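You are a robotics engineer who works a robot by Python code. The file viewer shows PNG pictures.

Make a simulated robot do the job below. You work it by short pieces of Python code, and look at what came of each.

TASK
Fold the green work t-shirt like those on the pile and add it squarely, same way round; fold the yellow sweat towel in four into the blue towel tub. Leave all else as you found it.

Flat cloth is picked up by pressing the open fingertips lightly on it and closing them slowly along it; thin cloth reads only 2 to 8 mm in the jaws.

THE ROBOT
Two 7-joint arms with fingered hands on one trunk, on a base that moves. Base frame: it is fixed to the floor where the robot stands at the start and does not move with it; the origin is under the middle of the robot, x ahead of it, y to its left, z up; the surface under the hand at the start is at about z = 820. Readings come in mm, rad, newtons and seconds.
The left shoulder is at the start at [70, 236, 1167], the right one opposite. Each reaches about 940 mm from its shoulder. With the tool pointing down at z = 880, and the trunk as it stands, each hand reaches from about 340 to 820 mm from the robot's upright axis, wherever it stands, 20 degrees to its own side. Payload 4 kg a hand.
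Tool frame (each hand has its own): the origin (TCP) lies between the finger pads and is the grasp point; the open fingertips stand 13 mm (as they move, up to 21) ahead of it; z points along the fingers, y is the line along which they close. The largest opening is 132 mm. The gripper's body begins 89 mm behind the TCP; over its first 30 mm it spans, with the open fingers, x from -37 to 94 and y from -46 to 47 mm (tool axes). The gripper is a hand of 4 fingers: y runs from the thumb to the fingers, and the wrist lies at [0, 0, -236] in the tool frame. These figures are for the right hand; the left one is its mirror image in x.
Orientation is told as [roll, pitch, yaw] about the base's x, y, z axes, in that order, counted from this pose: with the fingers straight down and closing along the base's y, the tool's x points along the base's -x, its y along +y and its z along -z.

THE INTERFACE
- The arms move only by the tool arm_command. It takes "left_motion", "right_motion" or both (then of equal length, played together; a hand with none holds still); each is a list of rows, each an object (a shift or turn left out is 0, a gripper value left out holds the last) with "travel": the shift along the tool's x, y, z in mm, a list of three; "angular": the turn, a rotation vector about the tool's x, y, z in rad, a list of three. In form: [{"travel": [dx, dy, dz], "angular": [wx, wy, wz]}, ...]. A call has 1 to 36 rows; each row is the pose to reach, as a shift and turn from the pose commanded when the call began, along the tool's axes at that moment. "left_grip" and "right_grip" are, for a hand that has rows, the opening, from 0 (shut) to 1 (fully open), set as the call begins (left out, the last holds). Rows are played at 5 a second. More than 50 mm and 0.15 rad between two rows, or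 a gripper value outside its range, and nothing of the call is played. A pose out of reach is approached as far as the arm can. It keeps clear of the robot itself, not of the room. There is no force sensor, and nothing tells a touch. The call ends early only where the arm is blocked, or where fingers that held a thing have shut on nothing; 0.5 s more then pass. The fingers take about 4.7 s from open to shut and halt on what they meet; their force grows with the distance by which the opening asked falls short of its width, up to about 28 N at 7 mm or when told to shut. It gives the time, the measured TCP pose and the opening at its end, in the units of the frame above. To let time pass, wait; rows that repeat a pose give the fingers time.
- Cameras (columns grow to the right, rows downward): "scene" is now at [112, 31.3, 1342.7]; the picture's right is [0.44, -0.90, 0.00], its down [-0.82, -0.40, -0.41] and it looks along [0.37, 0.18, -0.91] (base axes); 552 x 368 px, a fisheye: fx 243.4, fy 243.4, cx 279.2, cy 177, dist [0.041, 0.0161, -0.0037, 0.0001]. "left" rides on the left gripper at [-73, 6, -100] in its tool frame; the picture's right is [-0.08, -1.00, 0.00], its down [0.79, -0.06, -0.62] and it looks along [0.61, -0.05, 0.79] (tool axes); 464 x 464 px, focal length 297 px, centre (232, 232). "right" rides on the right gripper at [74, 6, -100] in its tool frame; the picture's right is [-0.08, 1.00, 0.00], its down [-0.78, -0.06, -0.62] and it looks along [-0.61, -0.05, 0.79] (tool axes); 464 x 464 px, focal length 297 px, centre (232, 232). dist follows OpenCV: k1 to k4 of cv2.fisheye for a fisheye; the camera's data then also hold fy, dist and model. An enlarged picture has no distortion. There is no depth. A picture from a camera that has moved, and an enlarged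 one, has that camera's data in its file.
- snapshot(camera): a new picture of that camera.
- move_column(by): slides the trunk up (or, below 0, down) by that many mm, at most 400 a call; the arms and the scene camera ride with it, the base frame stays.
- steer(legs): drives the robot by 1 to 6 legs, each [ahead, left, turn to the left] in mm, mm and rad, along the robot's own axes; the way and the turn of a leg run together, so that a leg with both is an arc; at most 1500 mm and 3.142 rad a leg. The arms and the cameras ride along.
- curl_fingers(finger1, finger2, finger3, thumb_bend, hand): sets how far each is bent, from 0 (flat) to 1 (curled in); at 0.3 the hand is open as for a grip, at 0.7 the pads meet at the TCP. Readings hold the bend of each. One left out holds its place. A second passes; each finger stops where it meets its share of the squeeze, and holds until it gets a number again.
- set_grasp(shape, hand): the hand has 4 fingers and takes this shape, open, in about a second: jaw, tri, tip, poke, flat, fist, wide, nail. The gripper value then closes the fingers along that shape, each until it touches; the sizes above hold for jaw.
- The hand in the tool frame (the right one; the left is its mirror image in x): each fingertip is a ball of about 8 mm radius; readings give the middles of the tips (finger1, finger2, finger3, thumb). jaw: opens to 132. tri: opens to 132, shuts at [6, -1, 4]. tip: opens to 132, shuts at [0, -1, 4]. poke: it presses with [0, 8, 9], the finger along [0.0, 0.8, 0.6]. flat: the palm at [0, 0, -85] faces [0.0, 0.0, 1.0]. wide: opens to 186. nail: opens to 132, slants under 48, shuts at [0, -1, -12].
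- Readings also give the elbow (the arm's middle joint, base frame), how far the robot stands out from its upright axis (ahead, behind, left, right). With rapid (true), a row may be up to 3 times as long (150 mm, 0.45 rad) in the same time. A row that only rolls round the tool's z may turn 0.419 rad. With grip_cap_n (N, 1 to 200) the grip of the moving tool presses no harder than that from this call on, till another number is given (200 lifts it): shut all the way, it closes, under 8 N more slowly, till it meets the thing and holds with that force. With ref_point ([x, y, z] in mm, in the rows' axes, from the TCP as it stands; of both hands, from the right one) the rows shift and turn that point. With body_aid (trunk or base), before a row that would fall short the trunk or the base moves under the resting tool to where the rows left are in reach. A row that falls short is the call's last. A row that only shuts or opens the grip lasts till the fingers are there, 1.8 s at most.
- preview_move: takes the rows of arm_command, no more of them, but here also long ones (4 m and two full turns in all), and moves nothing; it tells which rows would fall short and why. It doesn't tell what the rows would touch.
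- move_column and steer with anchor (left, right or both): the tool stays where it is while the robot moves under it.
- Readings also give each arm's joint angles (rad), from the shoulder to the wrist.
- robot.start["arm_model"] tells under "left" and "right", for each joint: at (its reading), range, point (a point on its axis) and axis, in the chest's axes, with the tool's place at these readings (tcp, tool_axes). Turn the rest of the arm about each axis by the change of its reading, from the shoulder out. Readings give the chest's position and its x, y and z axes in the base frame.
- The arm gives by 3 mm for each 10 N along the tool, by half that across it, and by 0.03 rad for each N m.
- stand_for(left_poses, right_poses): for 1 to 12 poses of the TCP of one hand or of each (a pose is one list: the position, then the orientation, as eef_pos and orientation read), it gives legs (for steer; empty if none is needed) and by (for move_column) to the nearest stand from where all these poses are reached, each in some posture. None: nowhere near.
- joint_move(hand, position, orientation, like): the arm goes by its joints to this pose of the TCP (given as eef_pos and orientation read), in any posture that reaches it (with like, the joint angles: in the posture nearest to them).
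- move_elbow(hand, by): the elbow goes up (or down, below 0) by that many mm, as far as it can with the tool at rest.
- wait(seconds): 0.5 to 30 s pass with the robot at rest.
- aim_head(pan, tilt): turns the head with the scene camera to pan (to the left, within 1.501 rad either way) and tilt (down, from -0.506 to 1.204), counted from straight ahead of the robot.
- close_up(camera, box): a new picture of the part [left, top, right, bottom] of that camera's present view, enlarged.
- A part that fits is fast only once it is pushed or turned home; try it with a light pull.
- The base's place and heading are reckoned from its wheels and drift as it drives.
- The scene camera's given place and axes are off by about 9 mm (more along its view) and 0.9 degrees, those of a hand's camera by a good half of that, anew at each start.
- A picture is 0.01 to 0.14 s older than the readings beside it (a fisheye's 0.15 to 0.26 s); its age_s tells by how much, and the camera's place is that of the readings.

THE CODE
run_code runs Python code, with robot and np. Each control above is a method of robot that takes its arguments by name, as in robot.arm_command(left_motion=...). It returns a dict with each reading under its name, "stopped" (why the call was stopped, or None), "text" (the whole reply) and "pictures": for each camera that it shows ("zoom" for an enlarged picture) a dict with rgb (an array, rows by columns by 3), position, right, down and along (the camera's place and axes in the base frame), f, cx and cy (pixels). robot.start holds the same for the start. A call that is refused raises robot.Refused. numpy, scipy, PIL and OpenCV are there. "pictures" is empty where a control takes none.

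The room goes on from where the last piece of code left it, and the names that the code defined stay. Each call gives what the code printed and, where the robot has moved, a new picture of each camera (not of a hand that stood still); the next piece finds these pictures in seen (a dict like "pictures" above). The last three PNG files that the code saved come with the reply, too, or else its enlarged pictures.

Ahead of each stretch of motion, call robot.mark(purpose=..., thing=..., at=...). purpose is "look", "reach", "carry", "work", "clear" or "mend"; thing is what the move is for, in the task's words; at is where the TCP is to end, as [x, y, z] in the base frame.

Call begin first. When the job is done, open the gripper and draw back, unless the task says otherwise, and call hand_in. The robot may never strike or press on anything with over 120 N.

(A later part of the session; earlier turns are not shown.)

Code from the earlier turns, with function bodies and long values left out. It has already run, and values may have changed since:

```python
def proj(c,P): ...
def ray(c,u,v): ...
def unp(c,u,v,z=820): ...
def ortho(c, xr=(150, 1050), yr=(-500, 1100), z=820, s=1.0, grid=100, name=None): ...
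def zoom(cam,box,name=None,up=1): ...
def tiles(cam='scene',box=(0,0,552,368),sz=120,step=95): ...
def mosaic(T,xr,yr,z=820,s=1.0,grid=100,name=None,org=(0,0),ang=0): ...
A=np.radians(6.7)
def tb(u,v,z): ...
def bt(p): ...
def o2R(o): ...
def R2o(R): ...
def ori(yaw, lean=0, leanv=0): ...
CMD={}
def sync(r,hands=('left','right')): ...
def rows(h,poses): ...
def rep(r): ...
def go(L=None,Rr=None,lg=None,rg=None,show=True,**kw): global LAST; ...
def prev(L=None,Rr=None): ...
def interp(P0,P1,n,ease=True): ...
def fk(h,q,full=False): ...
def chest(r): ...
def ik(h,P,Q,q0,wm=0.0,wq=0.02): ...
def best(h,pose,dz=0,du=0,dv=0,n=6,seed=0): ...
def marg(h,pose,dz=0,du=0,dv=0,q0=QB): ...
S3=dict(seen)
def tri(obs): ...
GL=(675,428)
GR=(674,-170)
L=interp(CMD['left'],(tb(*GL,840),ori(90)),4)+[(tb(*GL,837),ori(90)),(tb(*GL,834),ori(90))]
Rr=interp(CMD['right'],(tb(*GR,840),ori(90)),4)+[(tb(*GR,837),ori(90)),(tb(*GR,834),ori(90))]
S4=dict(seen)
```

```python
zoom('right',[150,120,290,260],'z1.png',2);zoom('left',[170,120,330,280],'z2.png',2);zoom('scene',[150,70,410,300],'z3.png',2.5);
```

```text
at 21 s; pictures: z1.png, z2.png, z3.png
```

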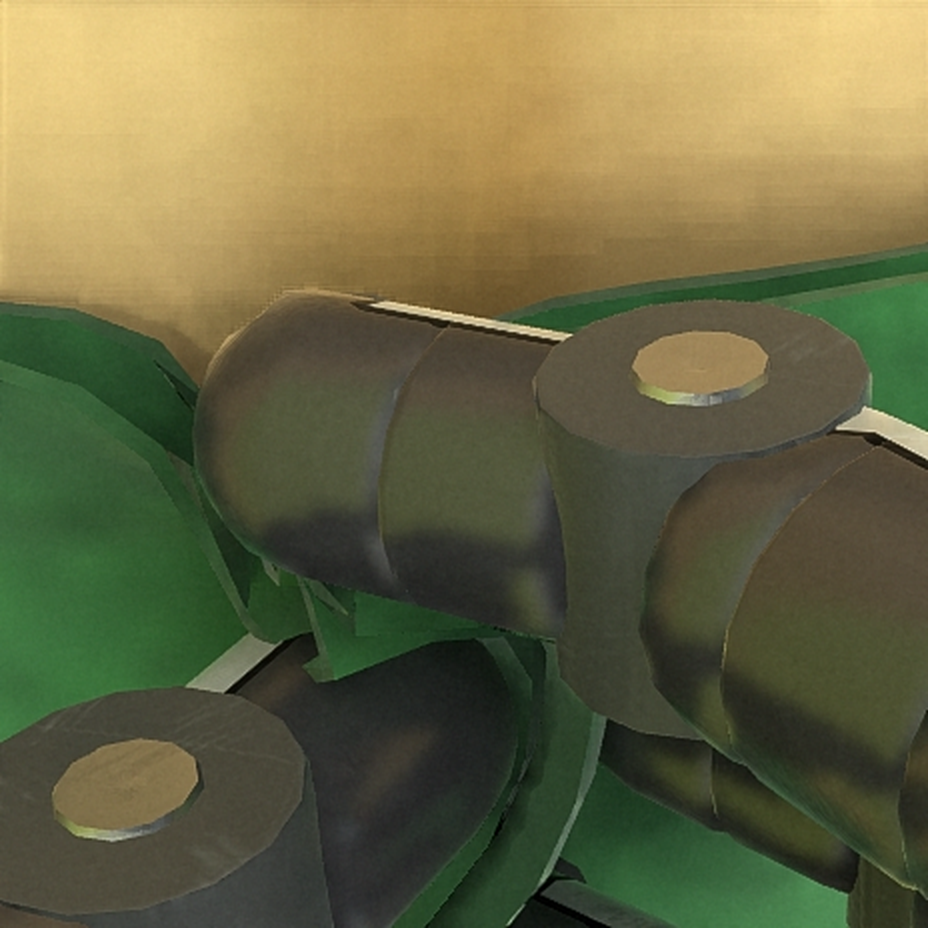

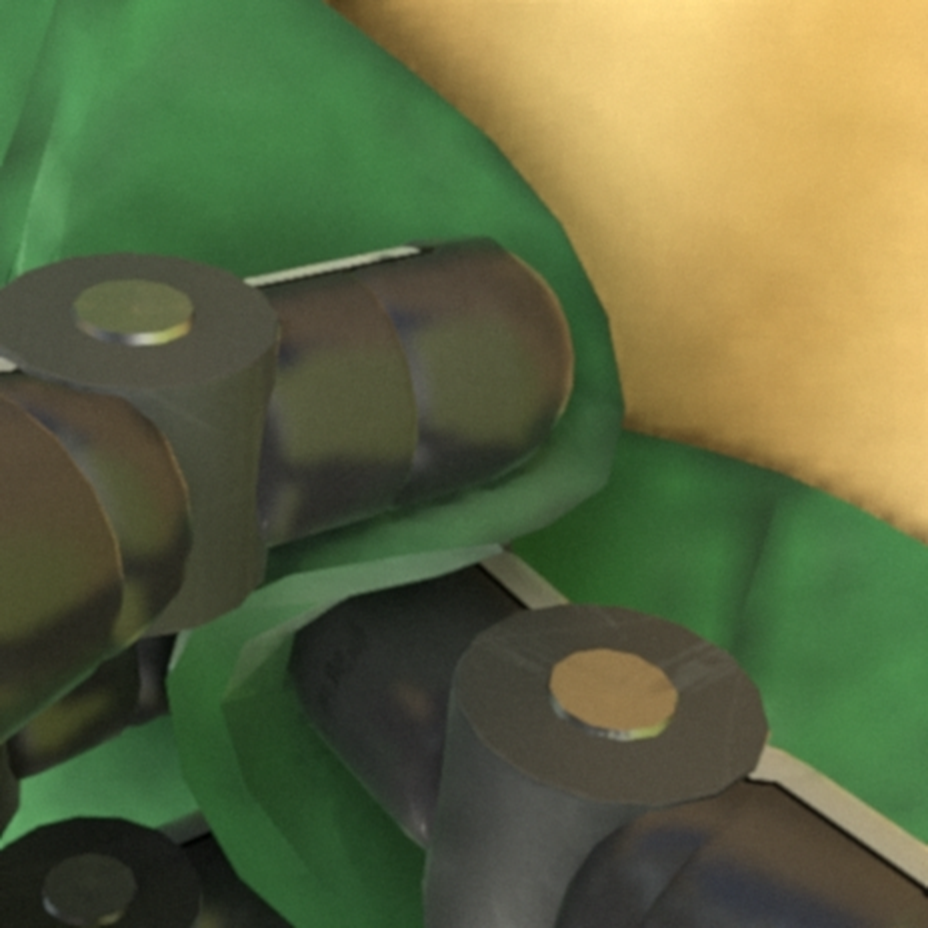

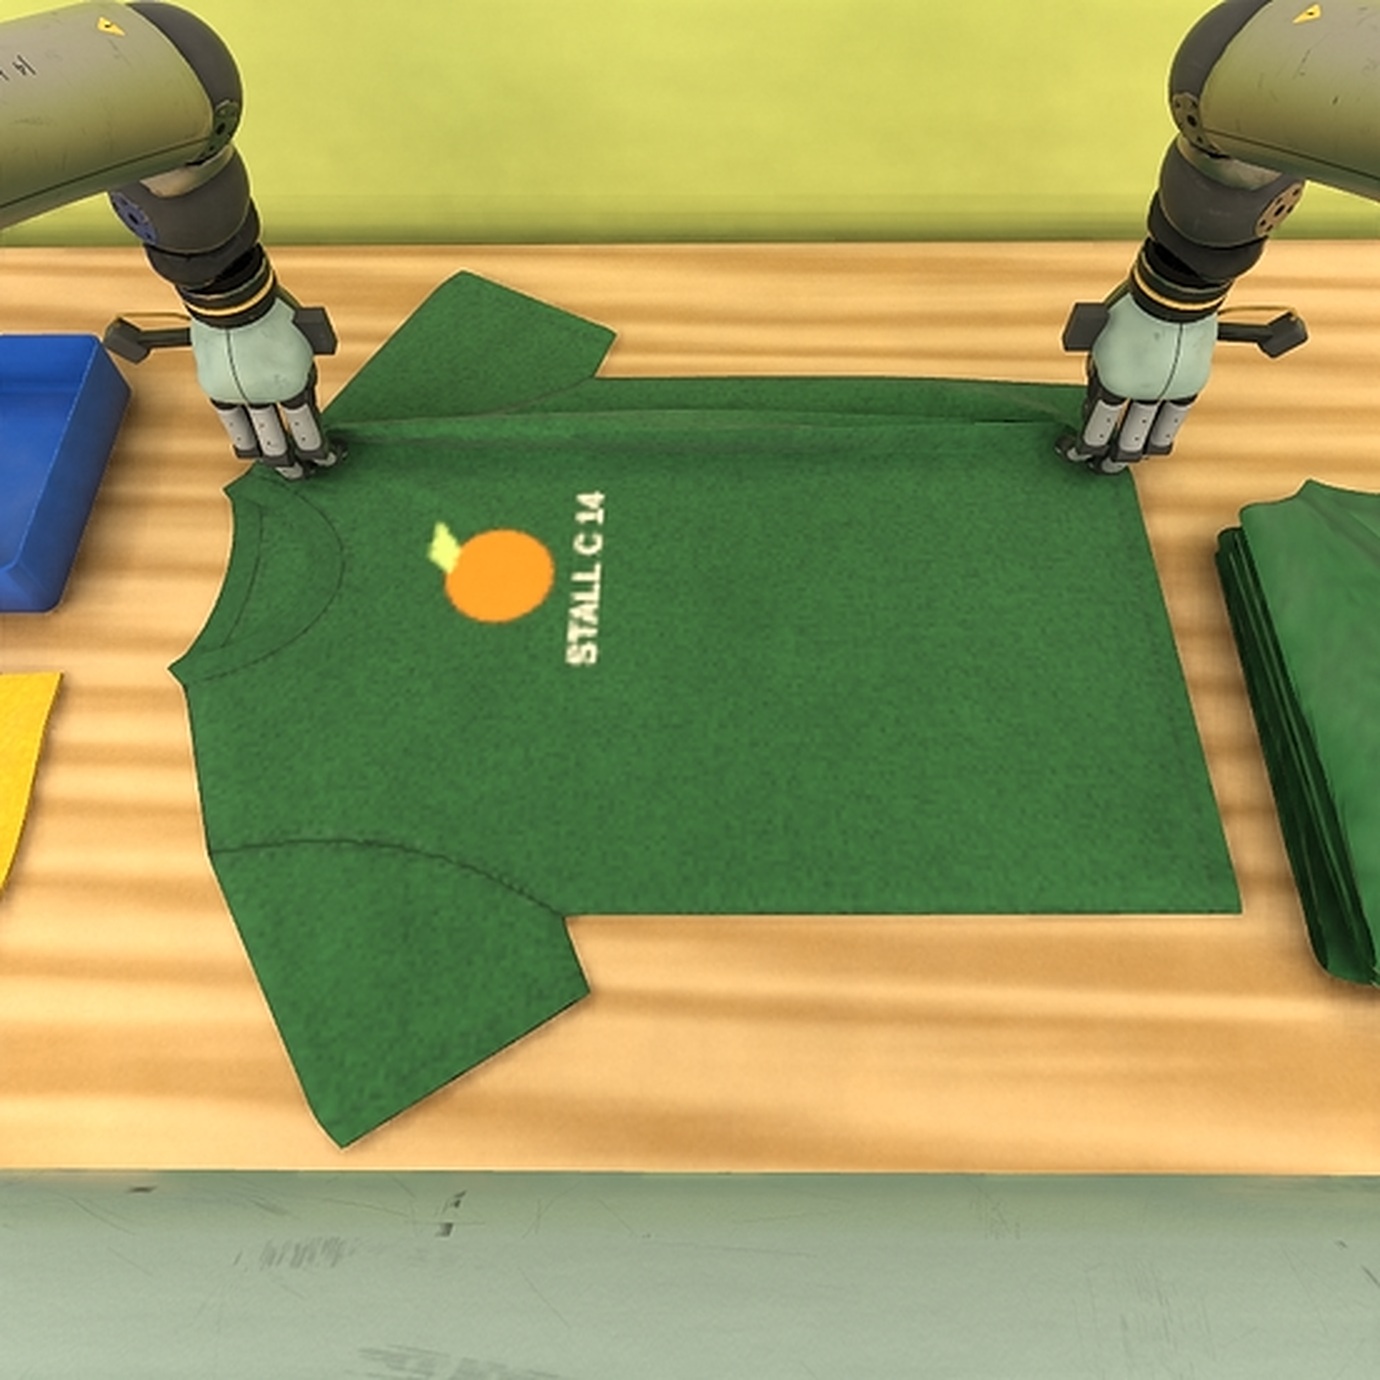

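```python
robot.mark(purpose='work',thing='green work t-shirt',at=tb(600,428,945).tolist())
def pair(path,vl,vr,yaw=90):
    L=[(tb(p[0]+GL[0]-675,vl+(p[3] if len(p)>3 else 0),p[1]),ori(yaw,p[2])) for p in path]
    Rr=[(tb(p[0]+GR[0]-675,vr-(p[3] if len(p)>3 else 0),p[1]),ori(yaw,p[2])) for p in path]
    return L,Rr
path=[(675,840,0,0),(672,852,0,1),(662,868,0,2),(648,887,0,3),(632,907,0,3),(615,927,0,3),(600,945,0,3)]
L,Rr=pair(path,GL[1],GR[1]);r=go(L,Rr)
zoom('scene',[150,60,410,300],'z3.png',2);
```

```text
t 23.0 stopped None
left uvz [599.5 430.2 946. ] err [-0.5 -0.8  1. ] rot [-0.    -0.009 -0.002] w 0.0 bend [0.77, 0.65, 0.74, 0.7]
   tips [[-22.8, -8.3, 0.0], [0.0, 14.7, 5.9], [23.4, -1.0, 3.1], [-0.1, -2.8, 1.9]] j [1.792, 0.684, -2.072, 1.445, -1.225, 0.206, -0.813]
right uvz [ 597.6 -172.9  945.3] err [-1.4  0.1  0.3] rot [ 0.003 -0.002 -0.002] w 0.0 bend [0.78, 0.66, 0.74, 0.71]
   tips [[22.5, -9.1, -2.0], [-0.3, 12.6, 7.2], [-23.2, -2.2, 3.9], [0.5, -6.0, 1.4]] j [1.794, 0.682, -2.08, 1.436, -1.222, 0.218, -0.824]
at 23 s; pictures: scene, right, left, z3.png
```

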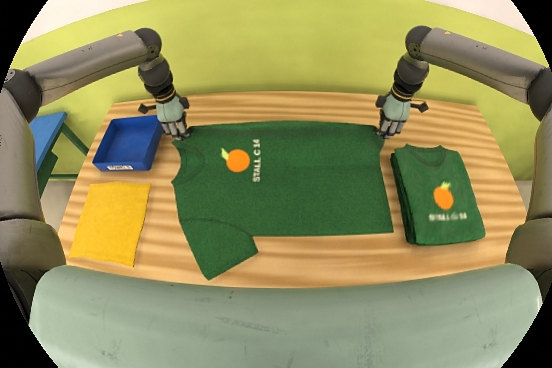

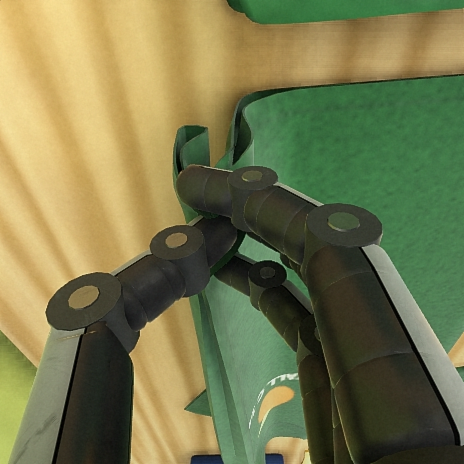

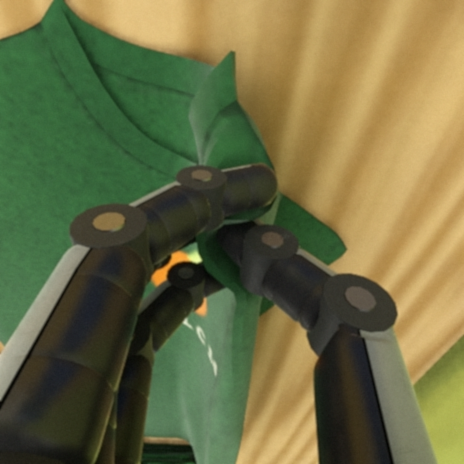

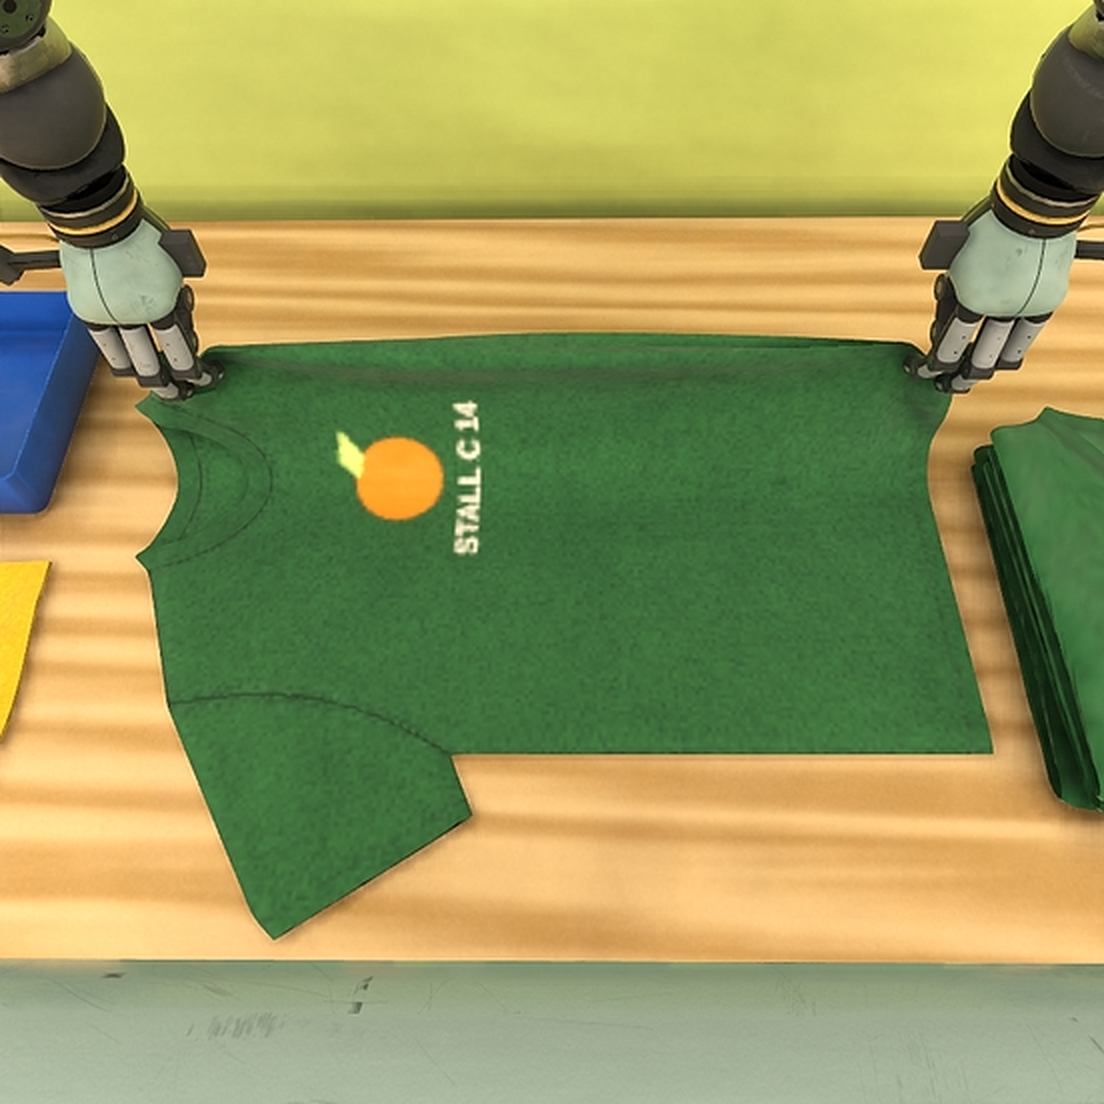

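```python
robot.mark(purpose='work',thing='green work t-shirt',at=tb(492,428,1055).tolist())
path=[(600-108*t,945+110*t,0,3) for t in (0.1,0.25,0.42,0.6,0.77,0.91,1)]
L,Rr=pair(path,GL[1],GR[1]);r=go(L,Rr)
zoom('scene',[130,40,430,300],'z3.png',2);
```

```text
t 25.0 stopped None
left uvz [ 491.1  430.1 1054.8] err [-0.9 -0.9 -0.2] rot [-0.    -0.002 -0.002] w 0.0 bend [0.77, 0.65, 0.74, 0.7]
   tips [[-22.8, -8.3, 0.0], [0.0, 14.7, 5.9], [23.4, -1.0, 3.1], [-0.1, -2.8, 1.9]] j [2.192, 0.888, -2.178, 1.963, -1.328, 0.304, -0.574]
right uvz [ 489.2 -174.3 1054.6] err [-1.8 -1.3 -0.4] rot [ 0.003 -0.002 -0.004] w 0.0 bend [0.78, 0.66, 0.74, 0.71]
   tips [[22.5, -9.1, -2.0], [-0.3, 12.6, 7.2], [-23.2, -2.2, 3.9], [0.5, -6.0, 1.4]] j [2.176, 0.902, -2.157, 1.957, -1.344, 0.3, -0.592]
at 25 s; pictures: scene, right, left, z3.png
```

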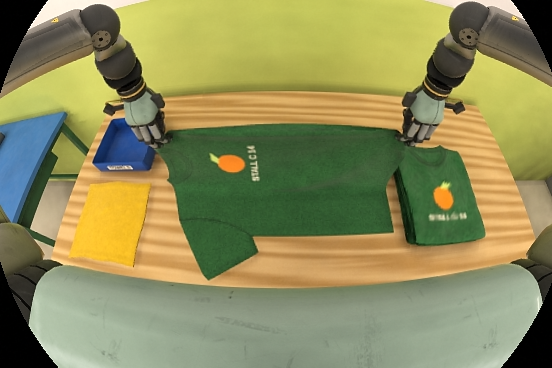

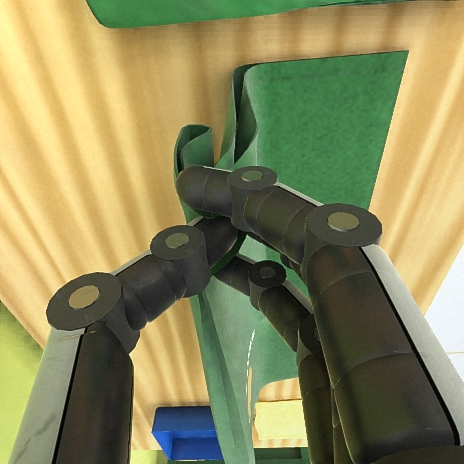

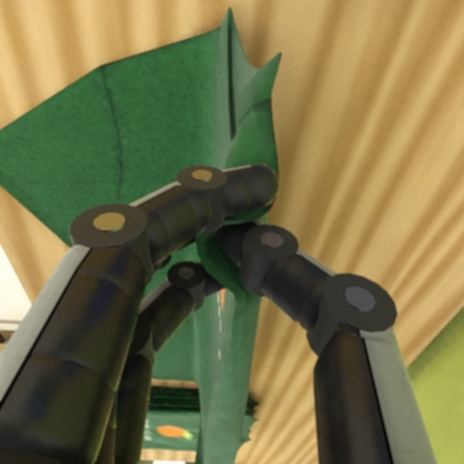

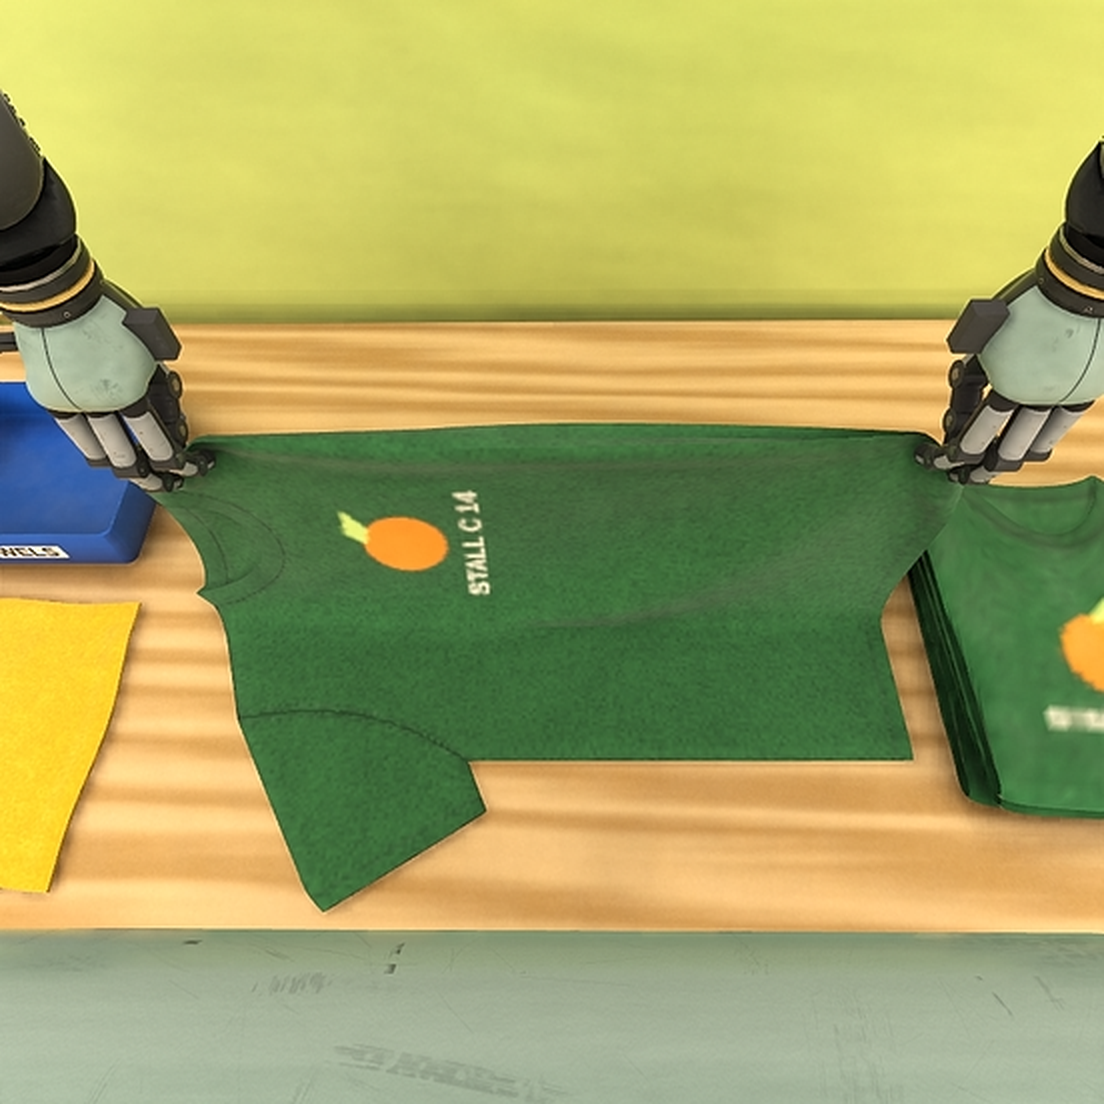

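```python
robot.mark(purpose='work',thing='green work t-shirt',at=tb(686,428,842).tolist())
kp=np.array([(492,1055),(505,1039),(530,1018),(560,990),(592,958),(622,924),(652,887),(674,860),(686,842)])
def resample(kp,n,ease=True):
    kp=np.asarray(kp,float);s=np.r_[0,np.cumsum(np.linalg.norm(np.diff(kp[:,:2],axis=0),axis=1))]
    t=np.arange(1,n+1)/n
    if ease: t=0.5*t+0.5*(3*t*t-2*t**3)
    return np.stack([np.interp(t*s[-1],s,kp[:,i]) for i in range(kp.shape[1])],1)
pp=resample(kp,18)
path=[(u,z,4*max(0,(i-11)/6),3) for i,(u,z) in enumerate(pp)]
L,Rr=pair(path,GL[1],GR[1]);pv=prev(L,Rr)
if 'every row' in pv['text']:
    r=go(L,Rr)
    zoom('scene',[130,60,430,300],'z3.png',2);
```

```text
every row is in reach
left fingertips at the last pose, as now bent (base frame): [[637.0, 532.0, 842.0], [616.0, 506.0, 837.0], [635.0, 485.0, 839.0], [634.0, 508.0, 840.0]]
right fingertips at the last pose, as now bent (base frame): [[712.0, -115.0, 844.0], [687.0, -95.0, 836.0], [699.0, -70.0, 838.0], [706.0, -92.0, 841.0]]
t 29.2 stopped None
left uvz [689.3 429.6 842. ] err [ 3.3 -1.4  0. ] rot [-0.001  0.    -0.002] w 0.0 bend [0.77, 0.65, 0.74, 0.7]
   tips [[-22.8, -8.3, 0.0], [0.0, 14.7, 5.9], [23.1, 0.8, 2.6], [-0.5, -1.6, 1.4]] j [1.443, 0.134, -2.44, 0.37, -1.087, 0.766, -1.105]
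right uvz [ 686.5 -173.6  841.8] err [ 1.5 -0.6 -0.2] rot [ 0.003  0.001 -0.002] w 0.0 bend [0.78, 0.66, 0.74, 0.71]
   tips [[22.5, -9.1, -2.0], [-0.3, 12.6, 7.2], [-23.2, -2.2, 3.9], [-0.2, -5.3, 1.8]] j [1.456, 0.148, -2.45, 0.403, -1.065, 0.768, -1.087]
at 29 s; pictures: scene, right, left, z3.png
```

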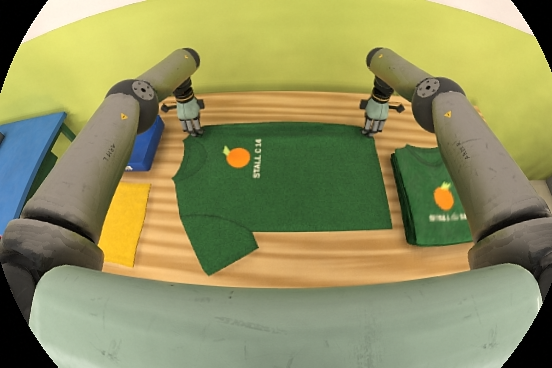

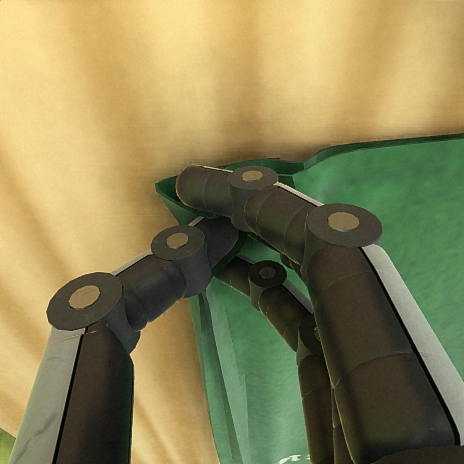

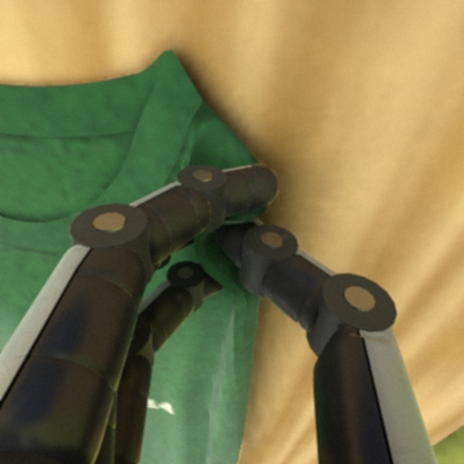

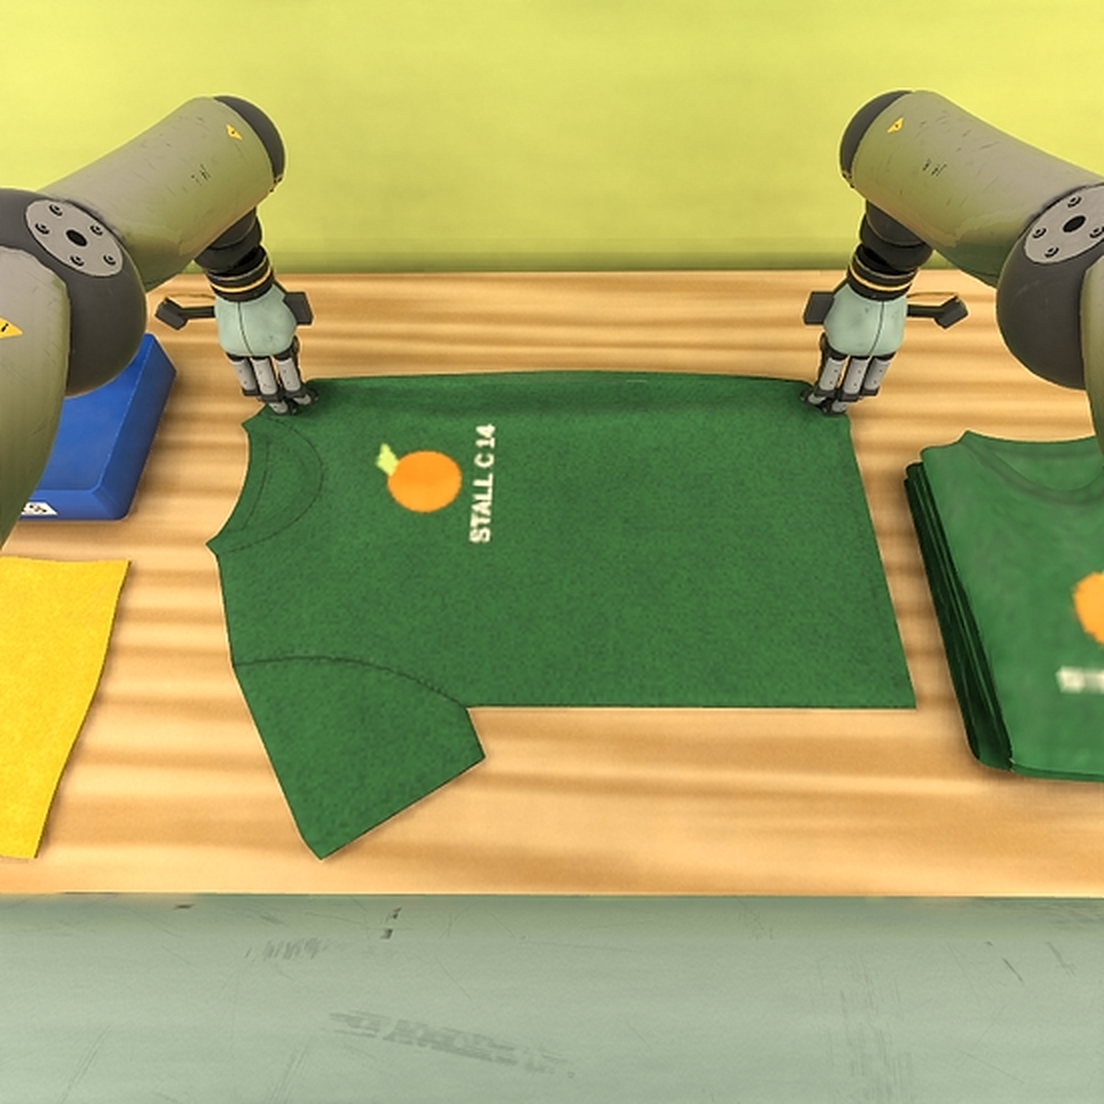

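```python
robot.mark(purpose='clear',thing='green work t-shirt',at=tb(670,428,900).tolist())
path=[(686,843,4,2),(687,844,4,1),(688,846,3,0),(689,849,2,0),(690,852,1,0),(690,856,0,0),(690,861,0,0),(689,868,0,0),(686,878,0,0),(680,890,0,0),(670,900,0,0)]
L,Rr=pair(path,GL[1],GR[1]);r=go(L,Rr,lg=0.45,rg=0.45)
T2=tiles(box=(140,90,440,300))
mosaic(T2,(150,850),(-280,560),z=824,s=1.6,grid=50,ang=A,name='m1.png');
```

```text
t 32.2 stopped None
left uvz [671.1 428.  900.3] err [1.1 0.  0.3] rot [ 0.005 -0.    -0.002] w 58.8 bend [0.52, 0.52, 0.52, 0.52]
   tips [[-23.8, 38.0, 6.1], [0.3, 37.9, 5.6], [23.3, 38.4, 5.2], [-0.1, -38.9, 4.0]] j [1.597, 0.452, -1.993, 0.918, -1.25, 0.258, -1.065]
right uvz [ 668.7 -171.1  899.9] err [-0.3 -1.1 -0.1] rot [ 0.     0.    -0.002] w 58.8 bend [0.52, 0.52, 0.52, 0.52]
   tips [[23.6, 37.0, 7.1], [0.4, 38.2, 5.3], [-22.9, 37.0, 4.5], [-0.4, -39.6, 3.9]] j [1.634, 0.449, -2.086, 0.949, -1.19, 0.321, -1.023]
at 32 s; pictures: scene, right, left, m1.png
```

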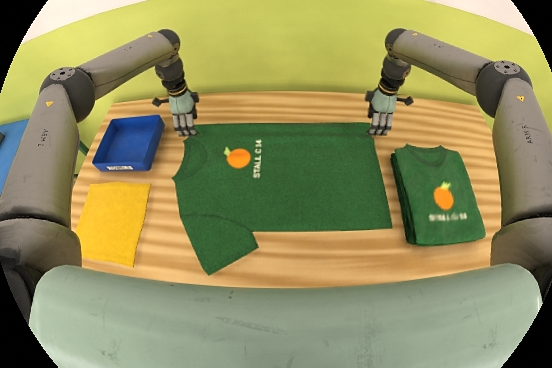

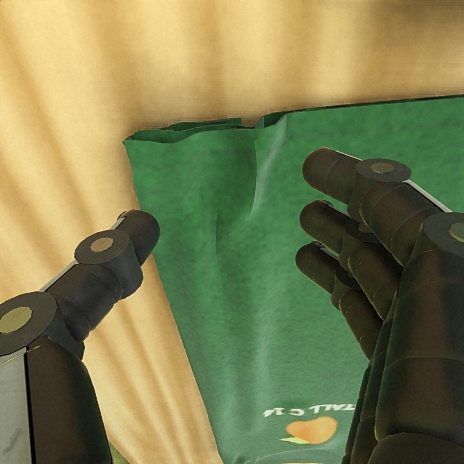

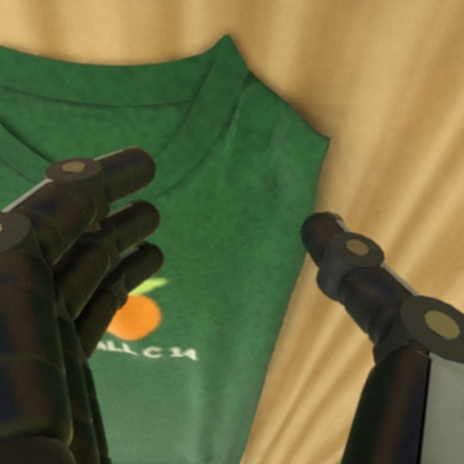

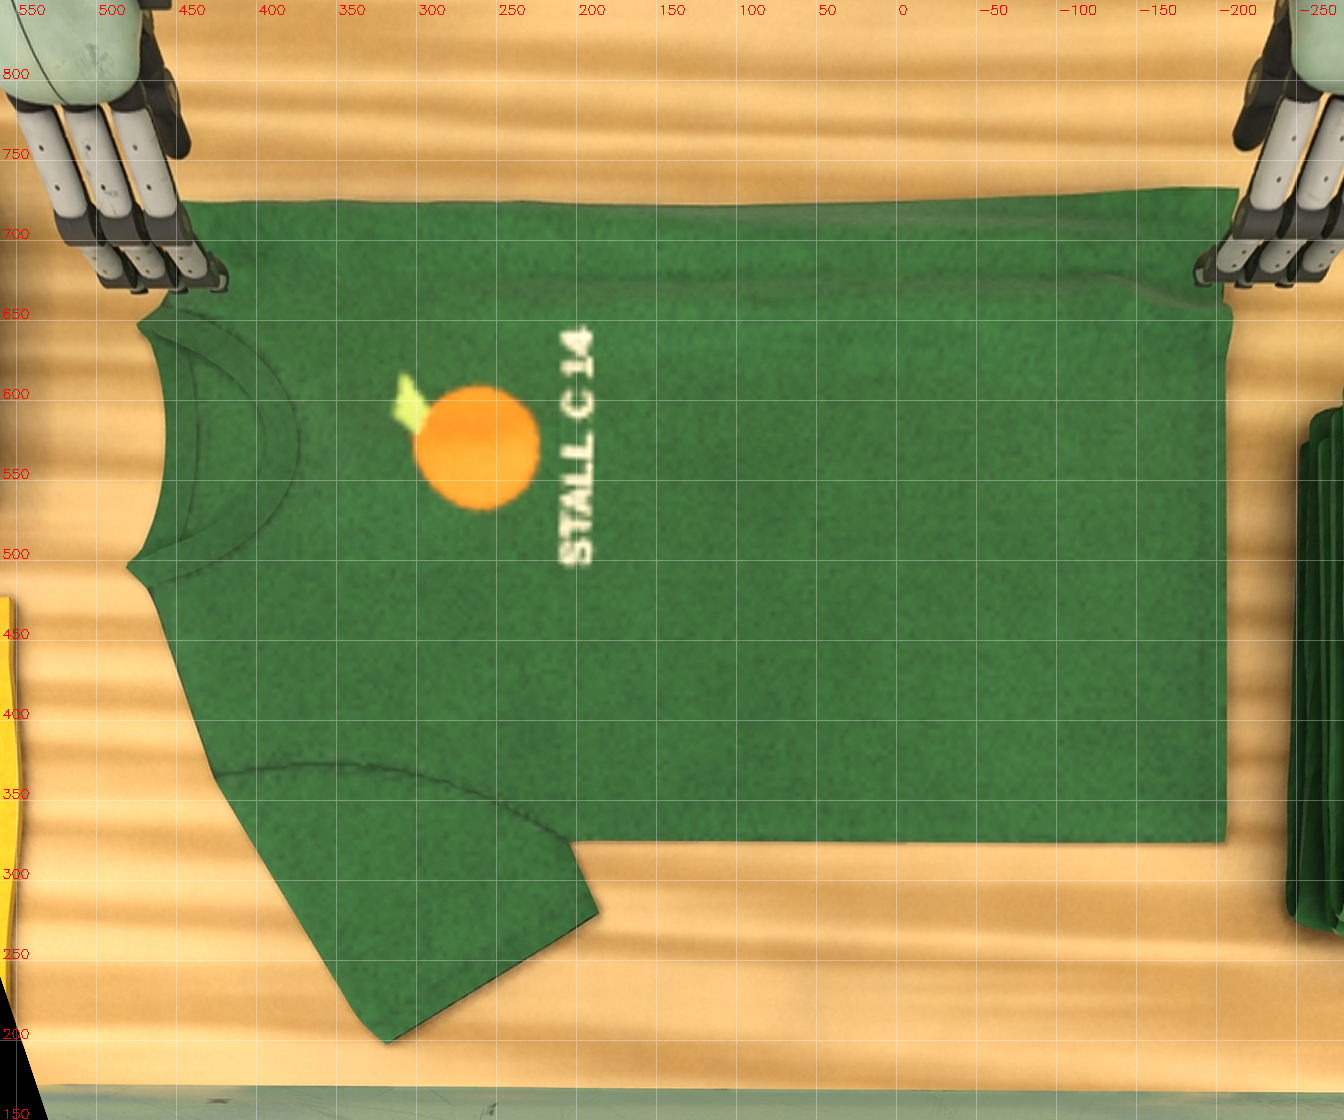

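```python
S5=dict(seen)
zoom('right',[110,60,320,270],'z1.png',2.2);zoom('left',[160,10,380,230],'z2.png',2);zoom('scene',[300,100,400,200],'z3.png',2)
for z in (822,828,834):
    print(z,[bt(unp(S5['right'],*p,z)).round() for p in[(123,143),(243,122),(288,112),(463,97)]],[bt(unp(S5['left'],*p,z)).round() for p in[(329,140),(229,35),(135,318),(240,460)]])
```

```text
822 [array([ 735., -180.,  822.]), array([ 661., -187.,  822.]), array([ 635., -191.,  822.]), array([ 537., -191.,  822.])] [array([730., 438., 822.]), array([665., 487., 822.]), array([589., 249., 822.]), array([ 732., -174.,  822.])]
828 [array([ 733., -182.,  828.]), array([ 661., -189.,  828.]), array([ 636., -193.,  828.]), array([ 541., -193.,  828.])] [array([728., 440., 828.]), array([665., 487., 828.]), array([592., 258., 828.]), array([ 729., -151.,  828.])]
834 [array([ 730., -185.,  834.]), array([ 661., -191.,  834.]), array([ 636., -194.,  834.]), array([ 545., -195.,  834.])] [array([726., 442., 834.]), array([665., 488., 834.]), array([595., 266., 834.]), array([ 727., -129.,  834.])]
at 32 s; pictures: z1.png, z2.png, z3.png
```

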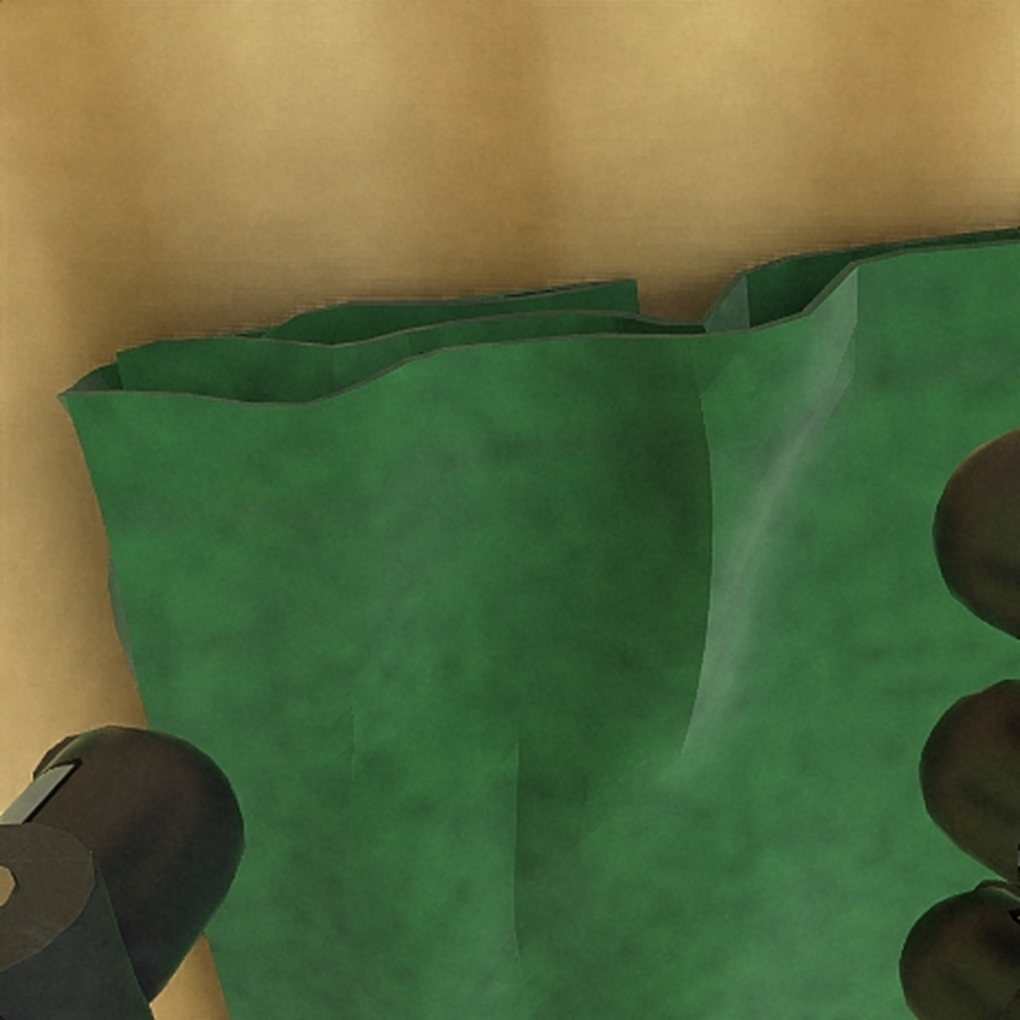

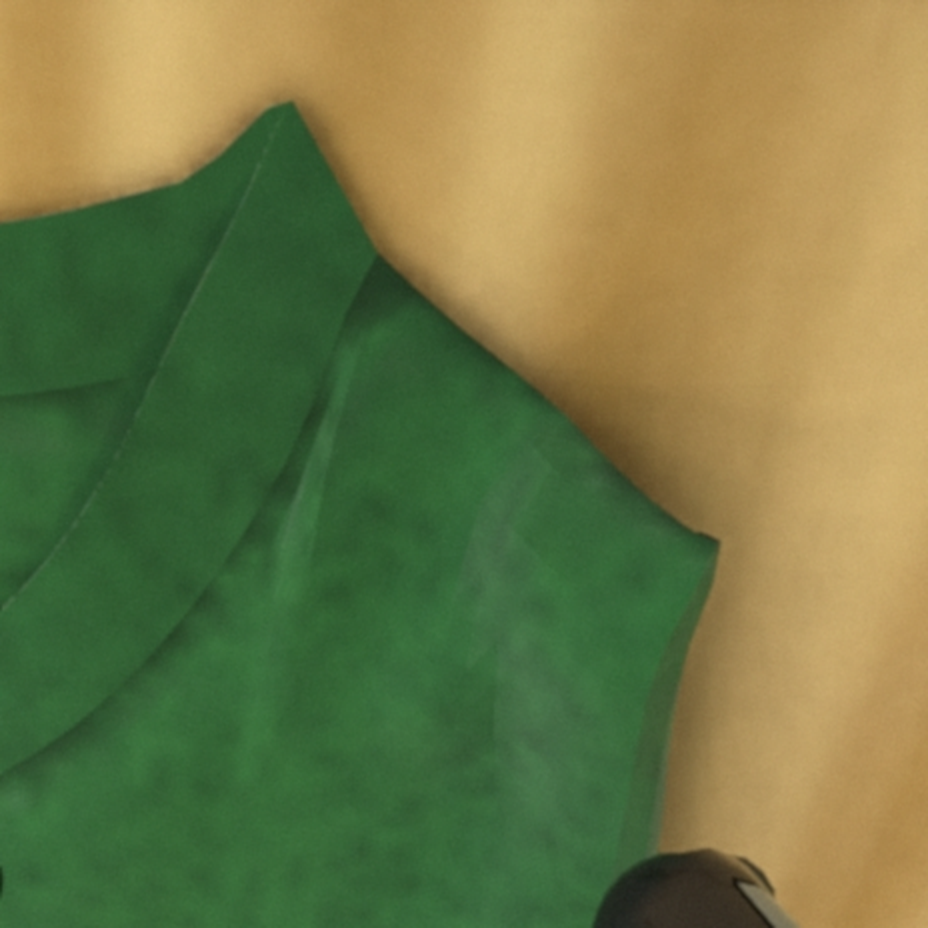

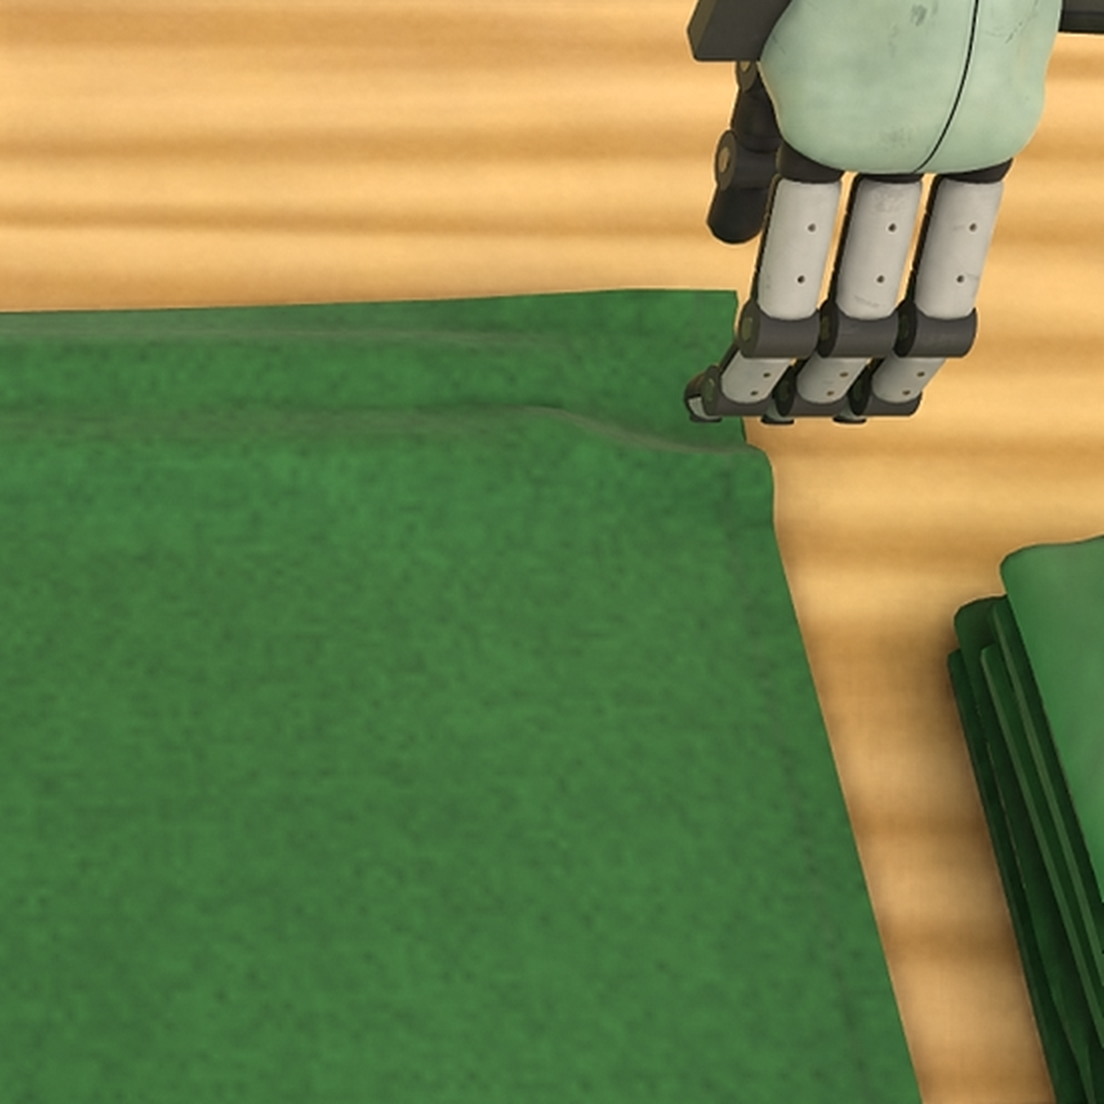

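```python
robot.mark(purpose='reach',thing='green work t-shirt',at=tb(457,428,870).tolist())
L=interp(CMD['left'],(tb(457,428,870),ori(90)),8)
Rr=interp(CMD['right'],(tb(456,-167,870),ori(90)),8)
r=go(L,Rr)
```

```text
t 34.4 stopped None
left uvz [457.2 427.5 870.1] err [ 0.2 -0.5  0.1] rot [-0.002 -0.002 -0.002] w 58.8 bend [0.52, 0.52, 0.52, 0.52]
   tips [[-23.8, 38.0, 6.1], [0.3, 37.9, 5.6], [23.3, 38.4, 5.2], [-0.1, -38.9, 4.0]] j [1.539, 0.979, -1.902, 1.934, -1.236, -0.145, -0.635]
right uvz [ 454.6 -167.7  870. ] err [-1.4 -0.7  0. ] rot [ 0.001 -0.    -0.002] w 58.8 bend [0.52, 0.52, 0.52, 0.52]
   tips [[23.6, 37.0, 7.1], [0.4, 38.2, 5.3], [-22.9, 37.0, 4.5], [-0.4, -39.6, 3.9]] j [1.634, 0.956, -2.033, 1.943, -1.168, -0.113, -0.618]
at 34 s; pictures: scene, right, left
```

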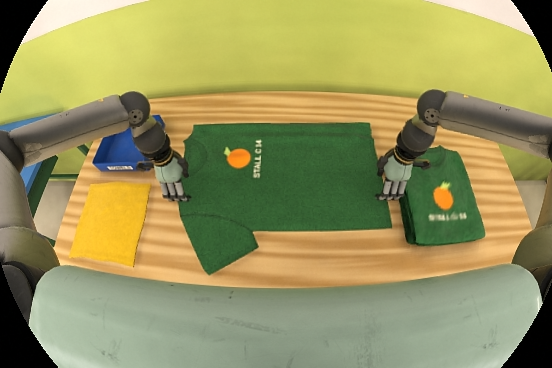

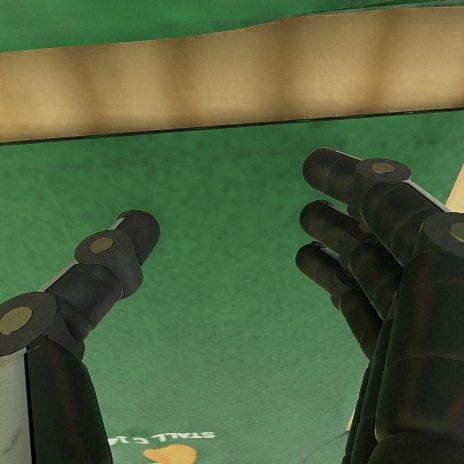

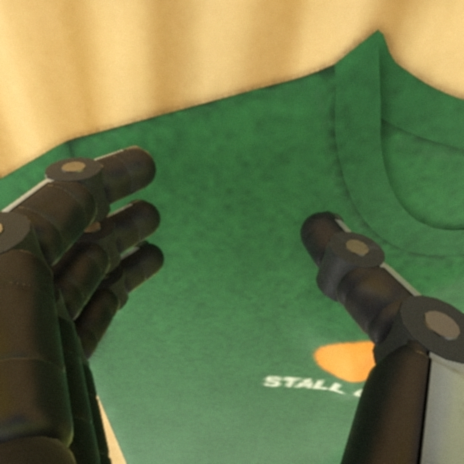

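```python
S6=dict(seen)
z=824
print('R hem',[bt(unp(S6['right'],*p,z)).round(1) for p in[(2,145),(230,125),(462,112)]],'side',[bt(unp(S6['right'],*p,z)).round(1) for p in[(463,165),(447,207),(348,428)]])
print('L',[bt(unp(S6['left'],*p,z)).round(1) for p in[(72,141),(220,100),(334,65),(379,31),(100,395),(127,462)]])
print('pile',[bt(unp(S6['right'],*p,z)).round(1) for p in[(2,55),(400,8)]])
```

```text
R hem [array([ 569.6, -192. ,  824. ]), array([ 453.4, -192.8,  824. ]), array([ 343.2, -190.2,  824. ])] side [array([ 331.8, -162. ,  824. ]), array([ 330.5, -135.2,  824. ]), array([332.9, 208.9, 824. ])]
L [array([376. , 438.4, 824. ]), array([449. , 463.4, 824. ]), array([497.4, 481.4, 824. ]), array([512.1, 494.7, 824. ]), array([333.8, 149.8, 824. ]), array([329.7, -88.8, 824. ])]
pile [array([ 547.6, -229.9,  824. ]), array([ 383.1, -232.9,  824. ])]
at 34 s; pictures: none, as the robot has not moved
```

```python
GL=(455,430);GR=(454,-165)
def pair2(path):
    L=[(tb(p[0]+GL[0]-455,GL[1]+p[3],p[1]),ori(90,p[2])) for p in path]
    Rr=[(tb(p[0]+GR[0]-455,GR[1]-p[3],p[1]),ori(90,p[2])) for p in path]
    return L,Rr
robot.mark(purpose='reach',thing='green work t-shirt',at=tb(*GL,831).tolist())
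L,Rr=pair2([(455,z,0,0) for z in(860,848,839,834,831)]);r=go(L,Rr)
ok=all(1<r[h+'_eef_pos'][2]-831<6 for h in('left','right'))
if ok:
    robot.mark(purpose='work',thing='green work t-shirt',at=tb(482,430,831).tolist())
    L,Rr=pair2([(455+min(27,2.8*i),831,0,0) for i in range(1,12)]);r=go(L,Rr,lg=0,rg=0)
    zoom('scene',[130,60,430,300],'z3.png',2);
```

```text
t 35.6 stopped None
left uvz [454.5 428.9 836.5] err [-0.5 -1.1  5.5] rot [-0.003 -0.002  0.   ] w 59.3 bend [0.52, 0.52, 0.52, 0.52]
   tips [[-23.8, 38.0, 6.1], [0.1, 38.1, 4.9], [23.1, 35.9, 5.8], [0.0, -39.7, 4.1]] j [1.466, 0.96, -1.92, 1.876, -1.166, -0.185, -0.679]
right uvz [ 451.8 -165.6  834.1] err [-2.2 -0.6  3.1] rot [ 0.001 -0.    -0.002] w 58.8 bend [0.52, 0.52, 0.52, 0.52]
   tips [[22.9, 37.0, 4.4], [0.2, 37.8, 5.0], [-22.9, 37.0, 4.5], [-0.4, -39.6, 3.9]] j [1.55, 0.923, -2.049, 1.883, -1.1, -0.159, -0.649]
t 38.3 stopped None
left uvz [483.1 428.3 836.9] err [ 1.1 -1.7  5.9] rot [-0.005 -0.005 -0.002] w 6.1 bend [0.69, 0.66, 0.66, 0.69]
   tips [[-23.3, 9.7, 6.1], [0.0, 15.1, 5.1], [23.4, 15.2, 5.0], [-0.3, -11.6, 4.6]] j [1.463, 0.908, -1.908, 1.773, -1.159, -0.15, -0.724]
right uvz [ 479.9 -165.1  834.1] err [-1.1 -0.1  3.1] rot [ 0.003 -0.002  0.   ] w 4.1 bend [0.67, 0.68, 0.69, 0.69]
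   tips [[23.0, 12.7, 4.7], [-0.5, 11.6, 5.1], [-23.3, 8.5, 6.2], [-0.2, -10.0, 3.6]] j [1.552, 0.871, -2.047, 1.782, -1.086, -0.113, -0.688]
at 38 s; pictures: scene, right, left, z3.png
```

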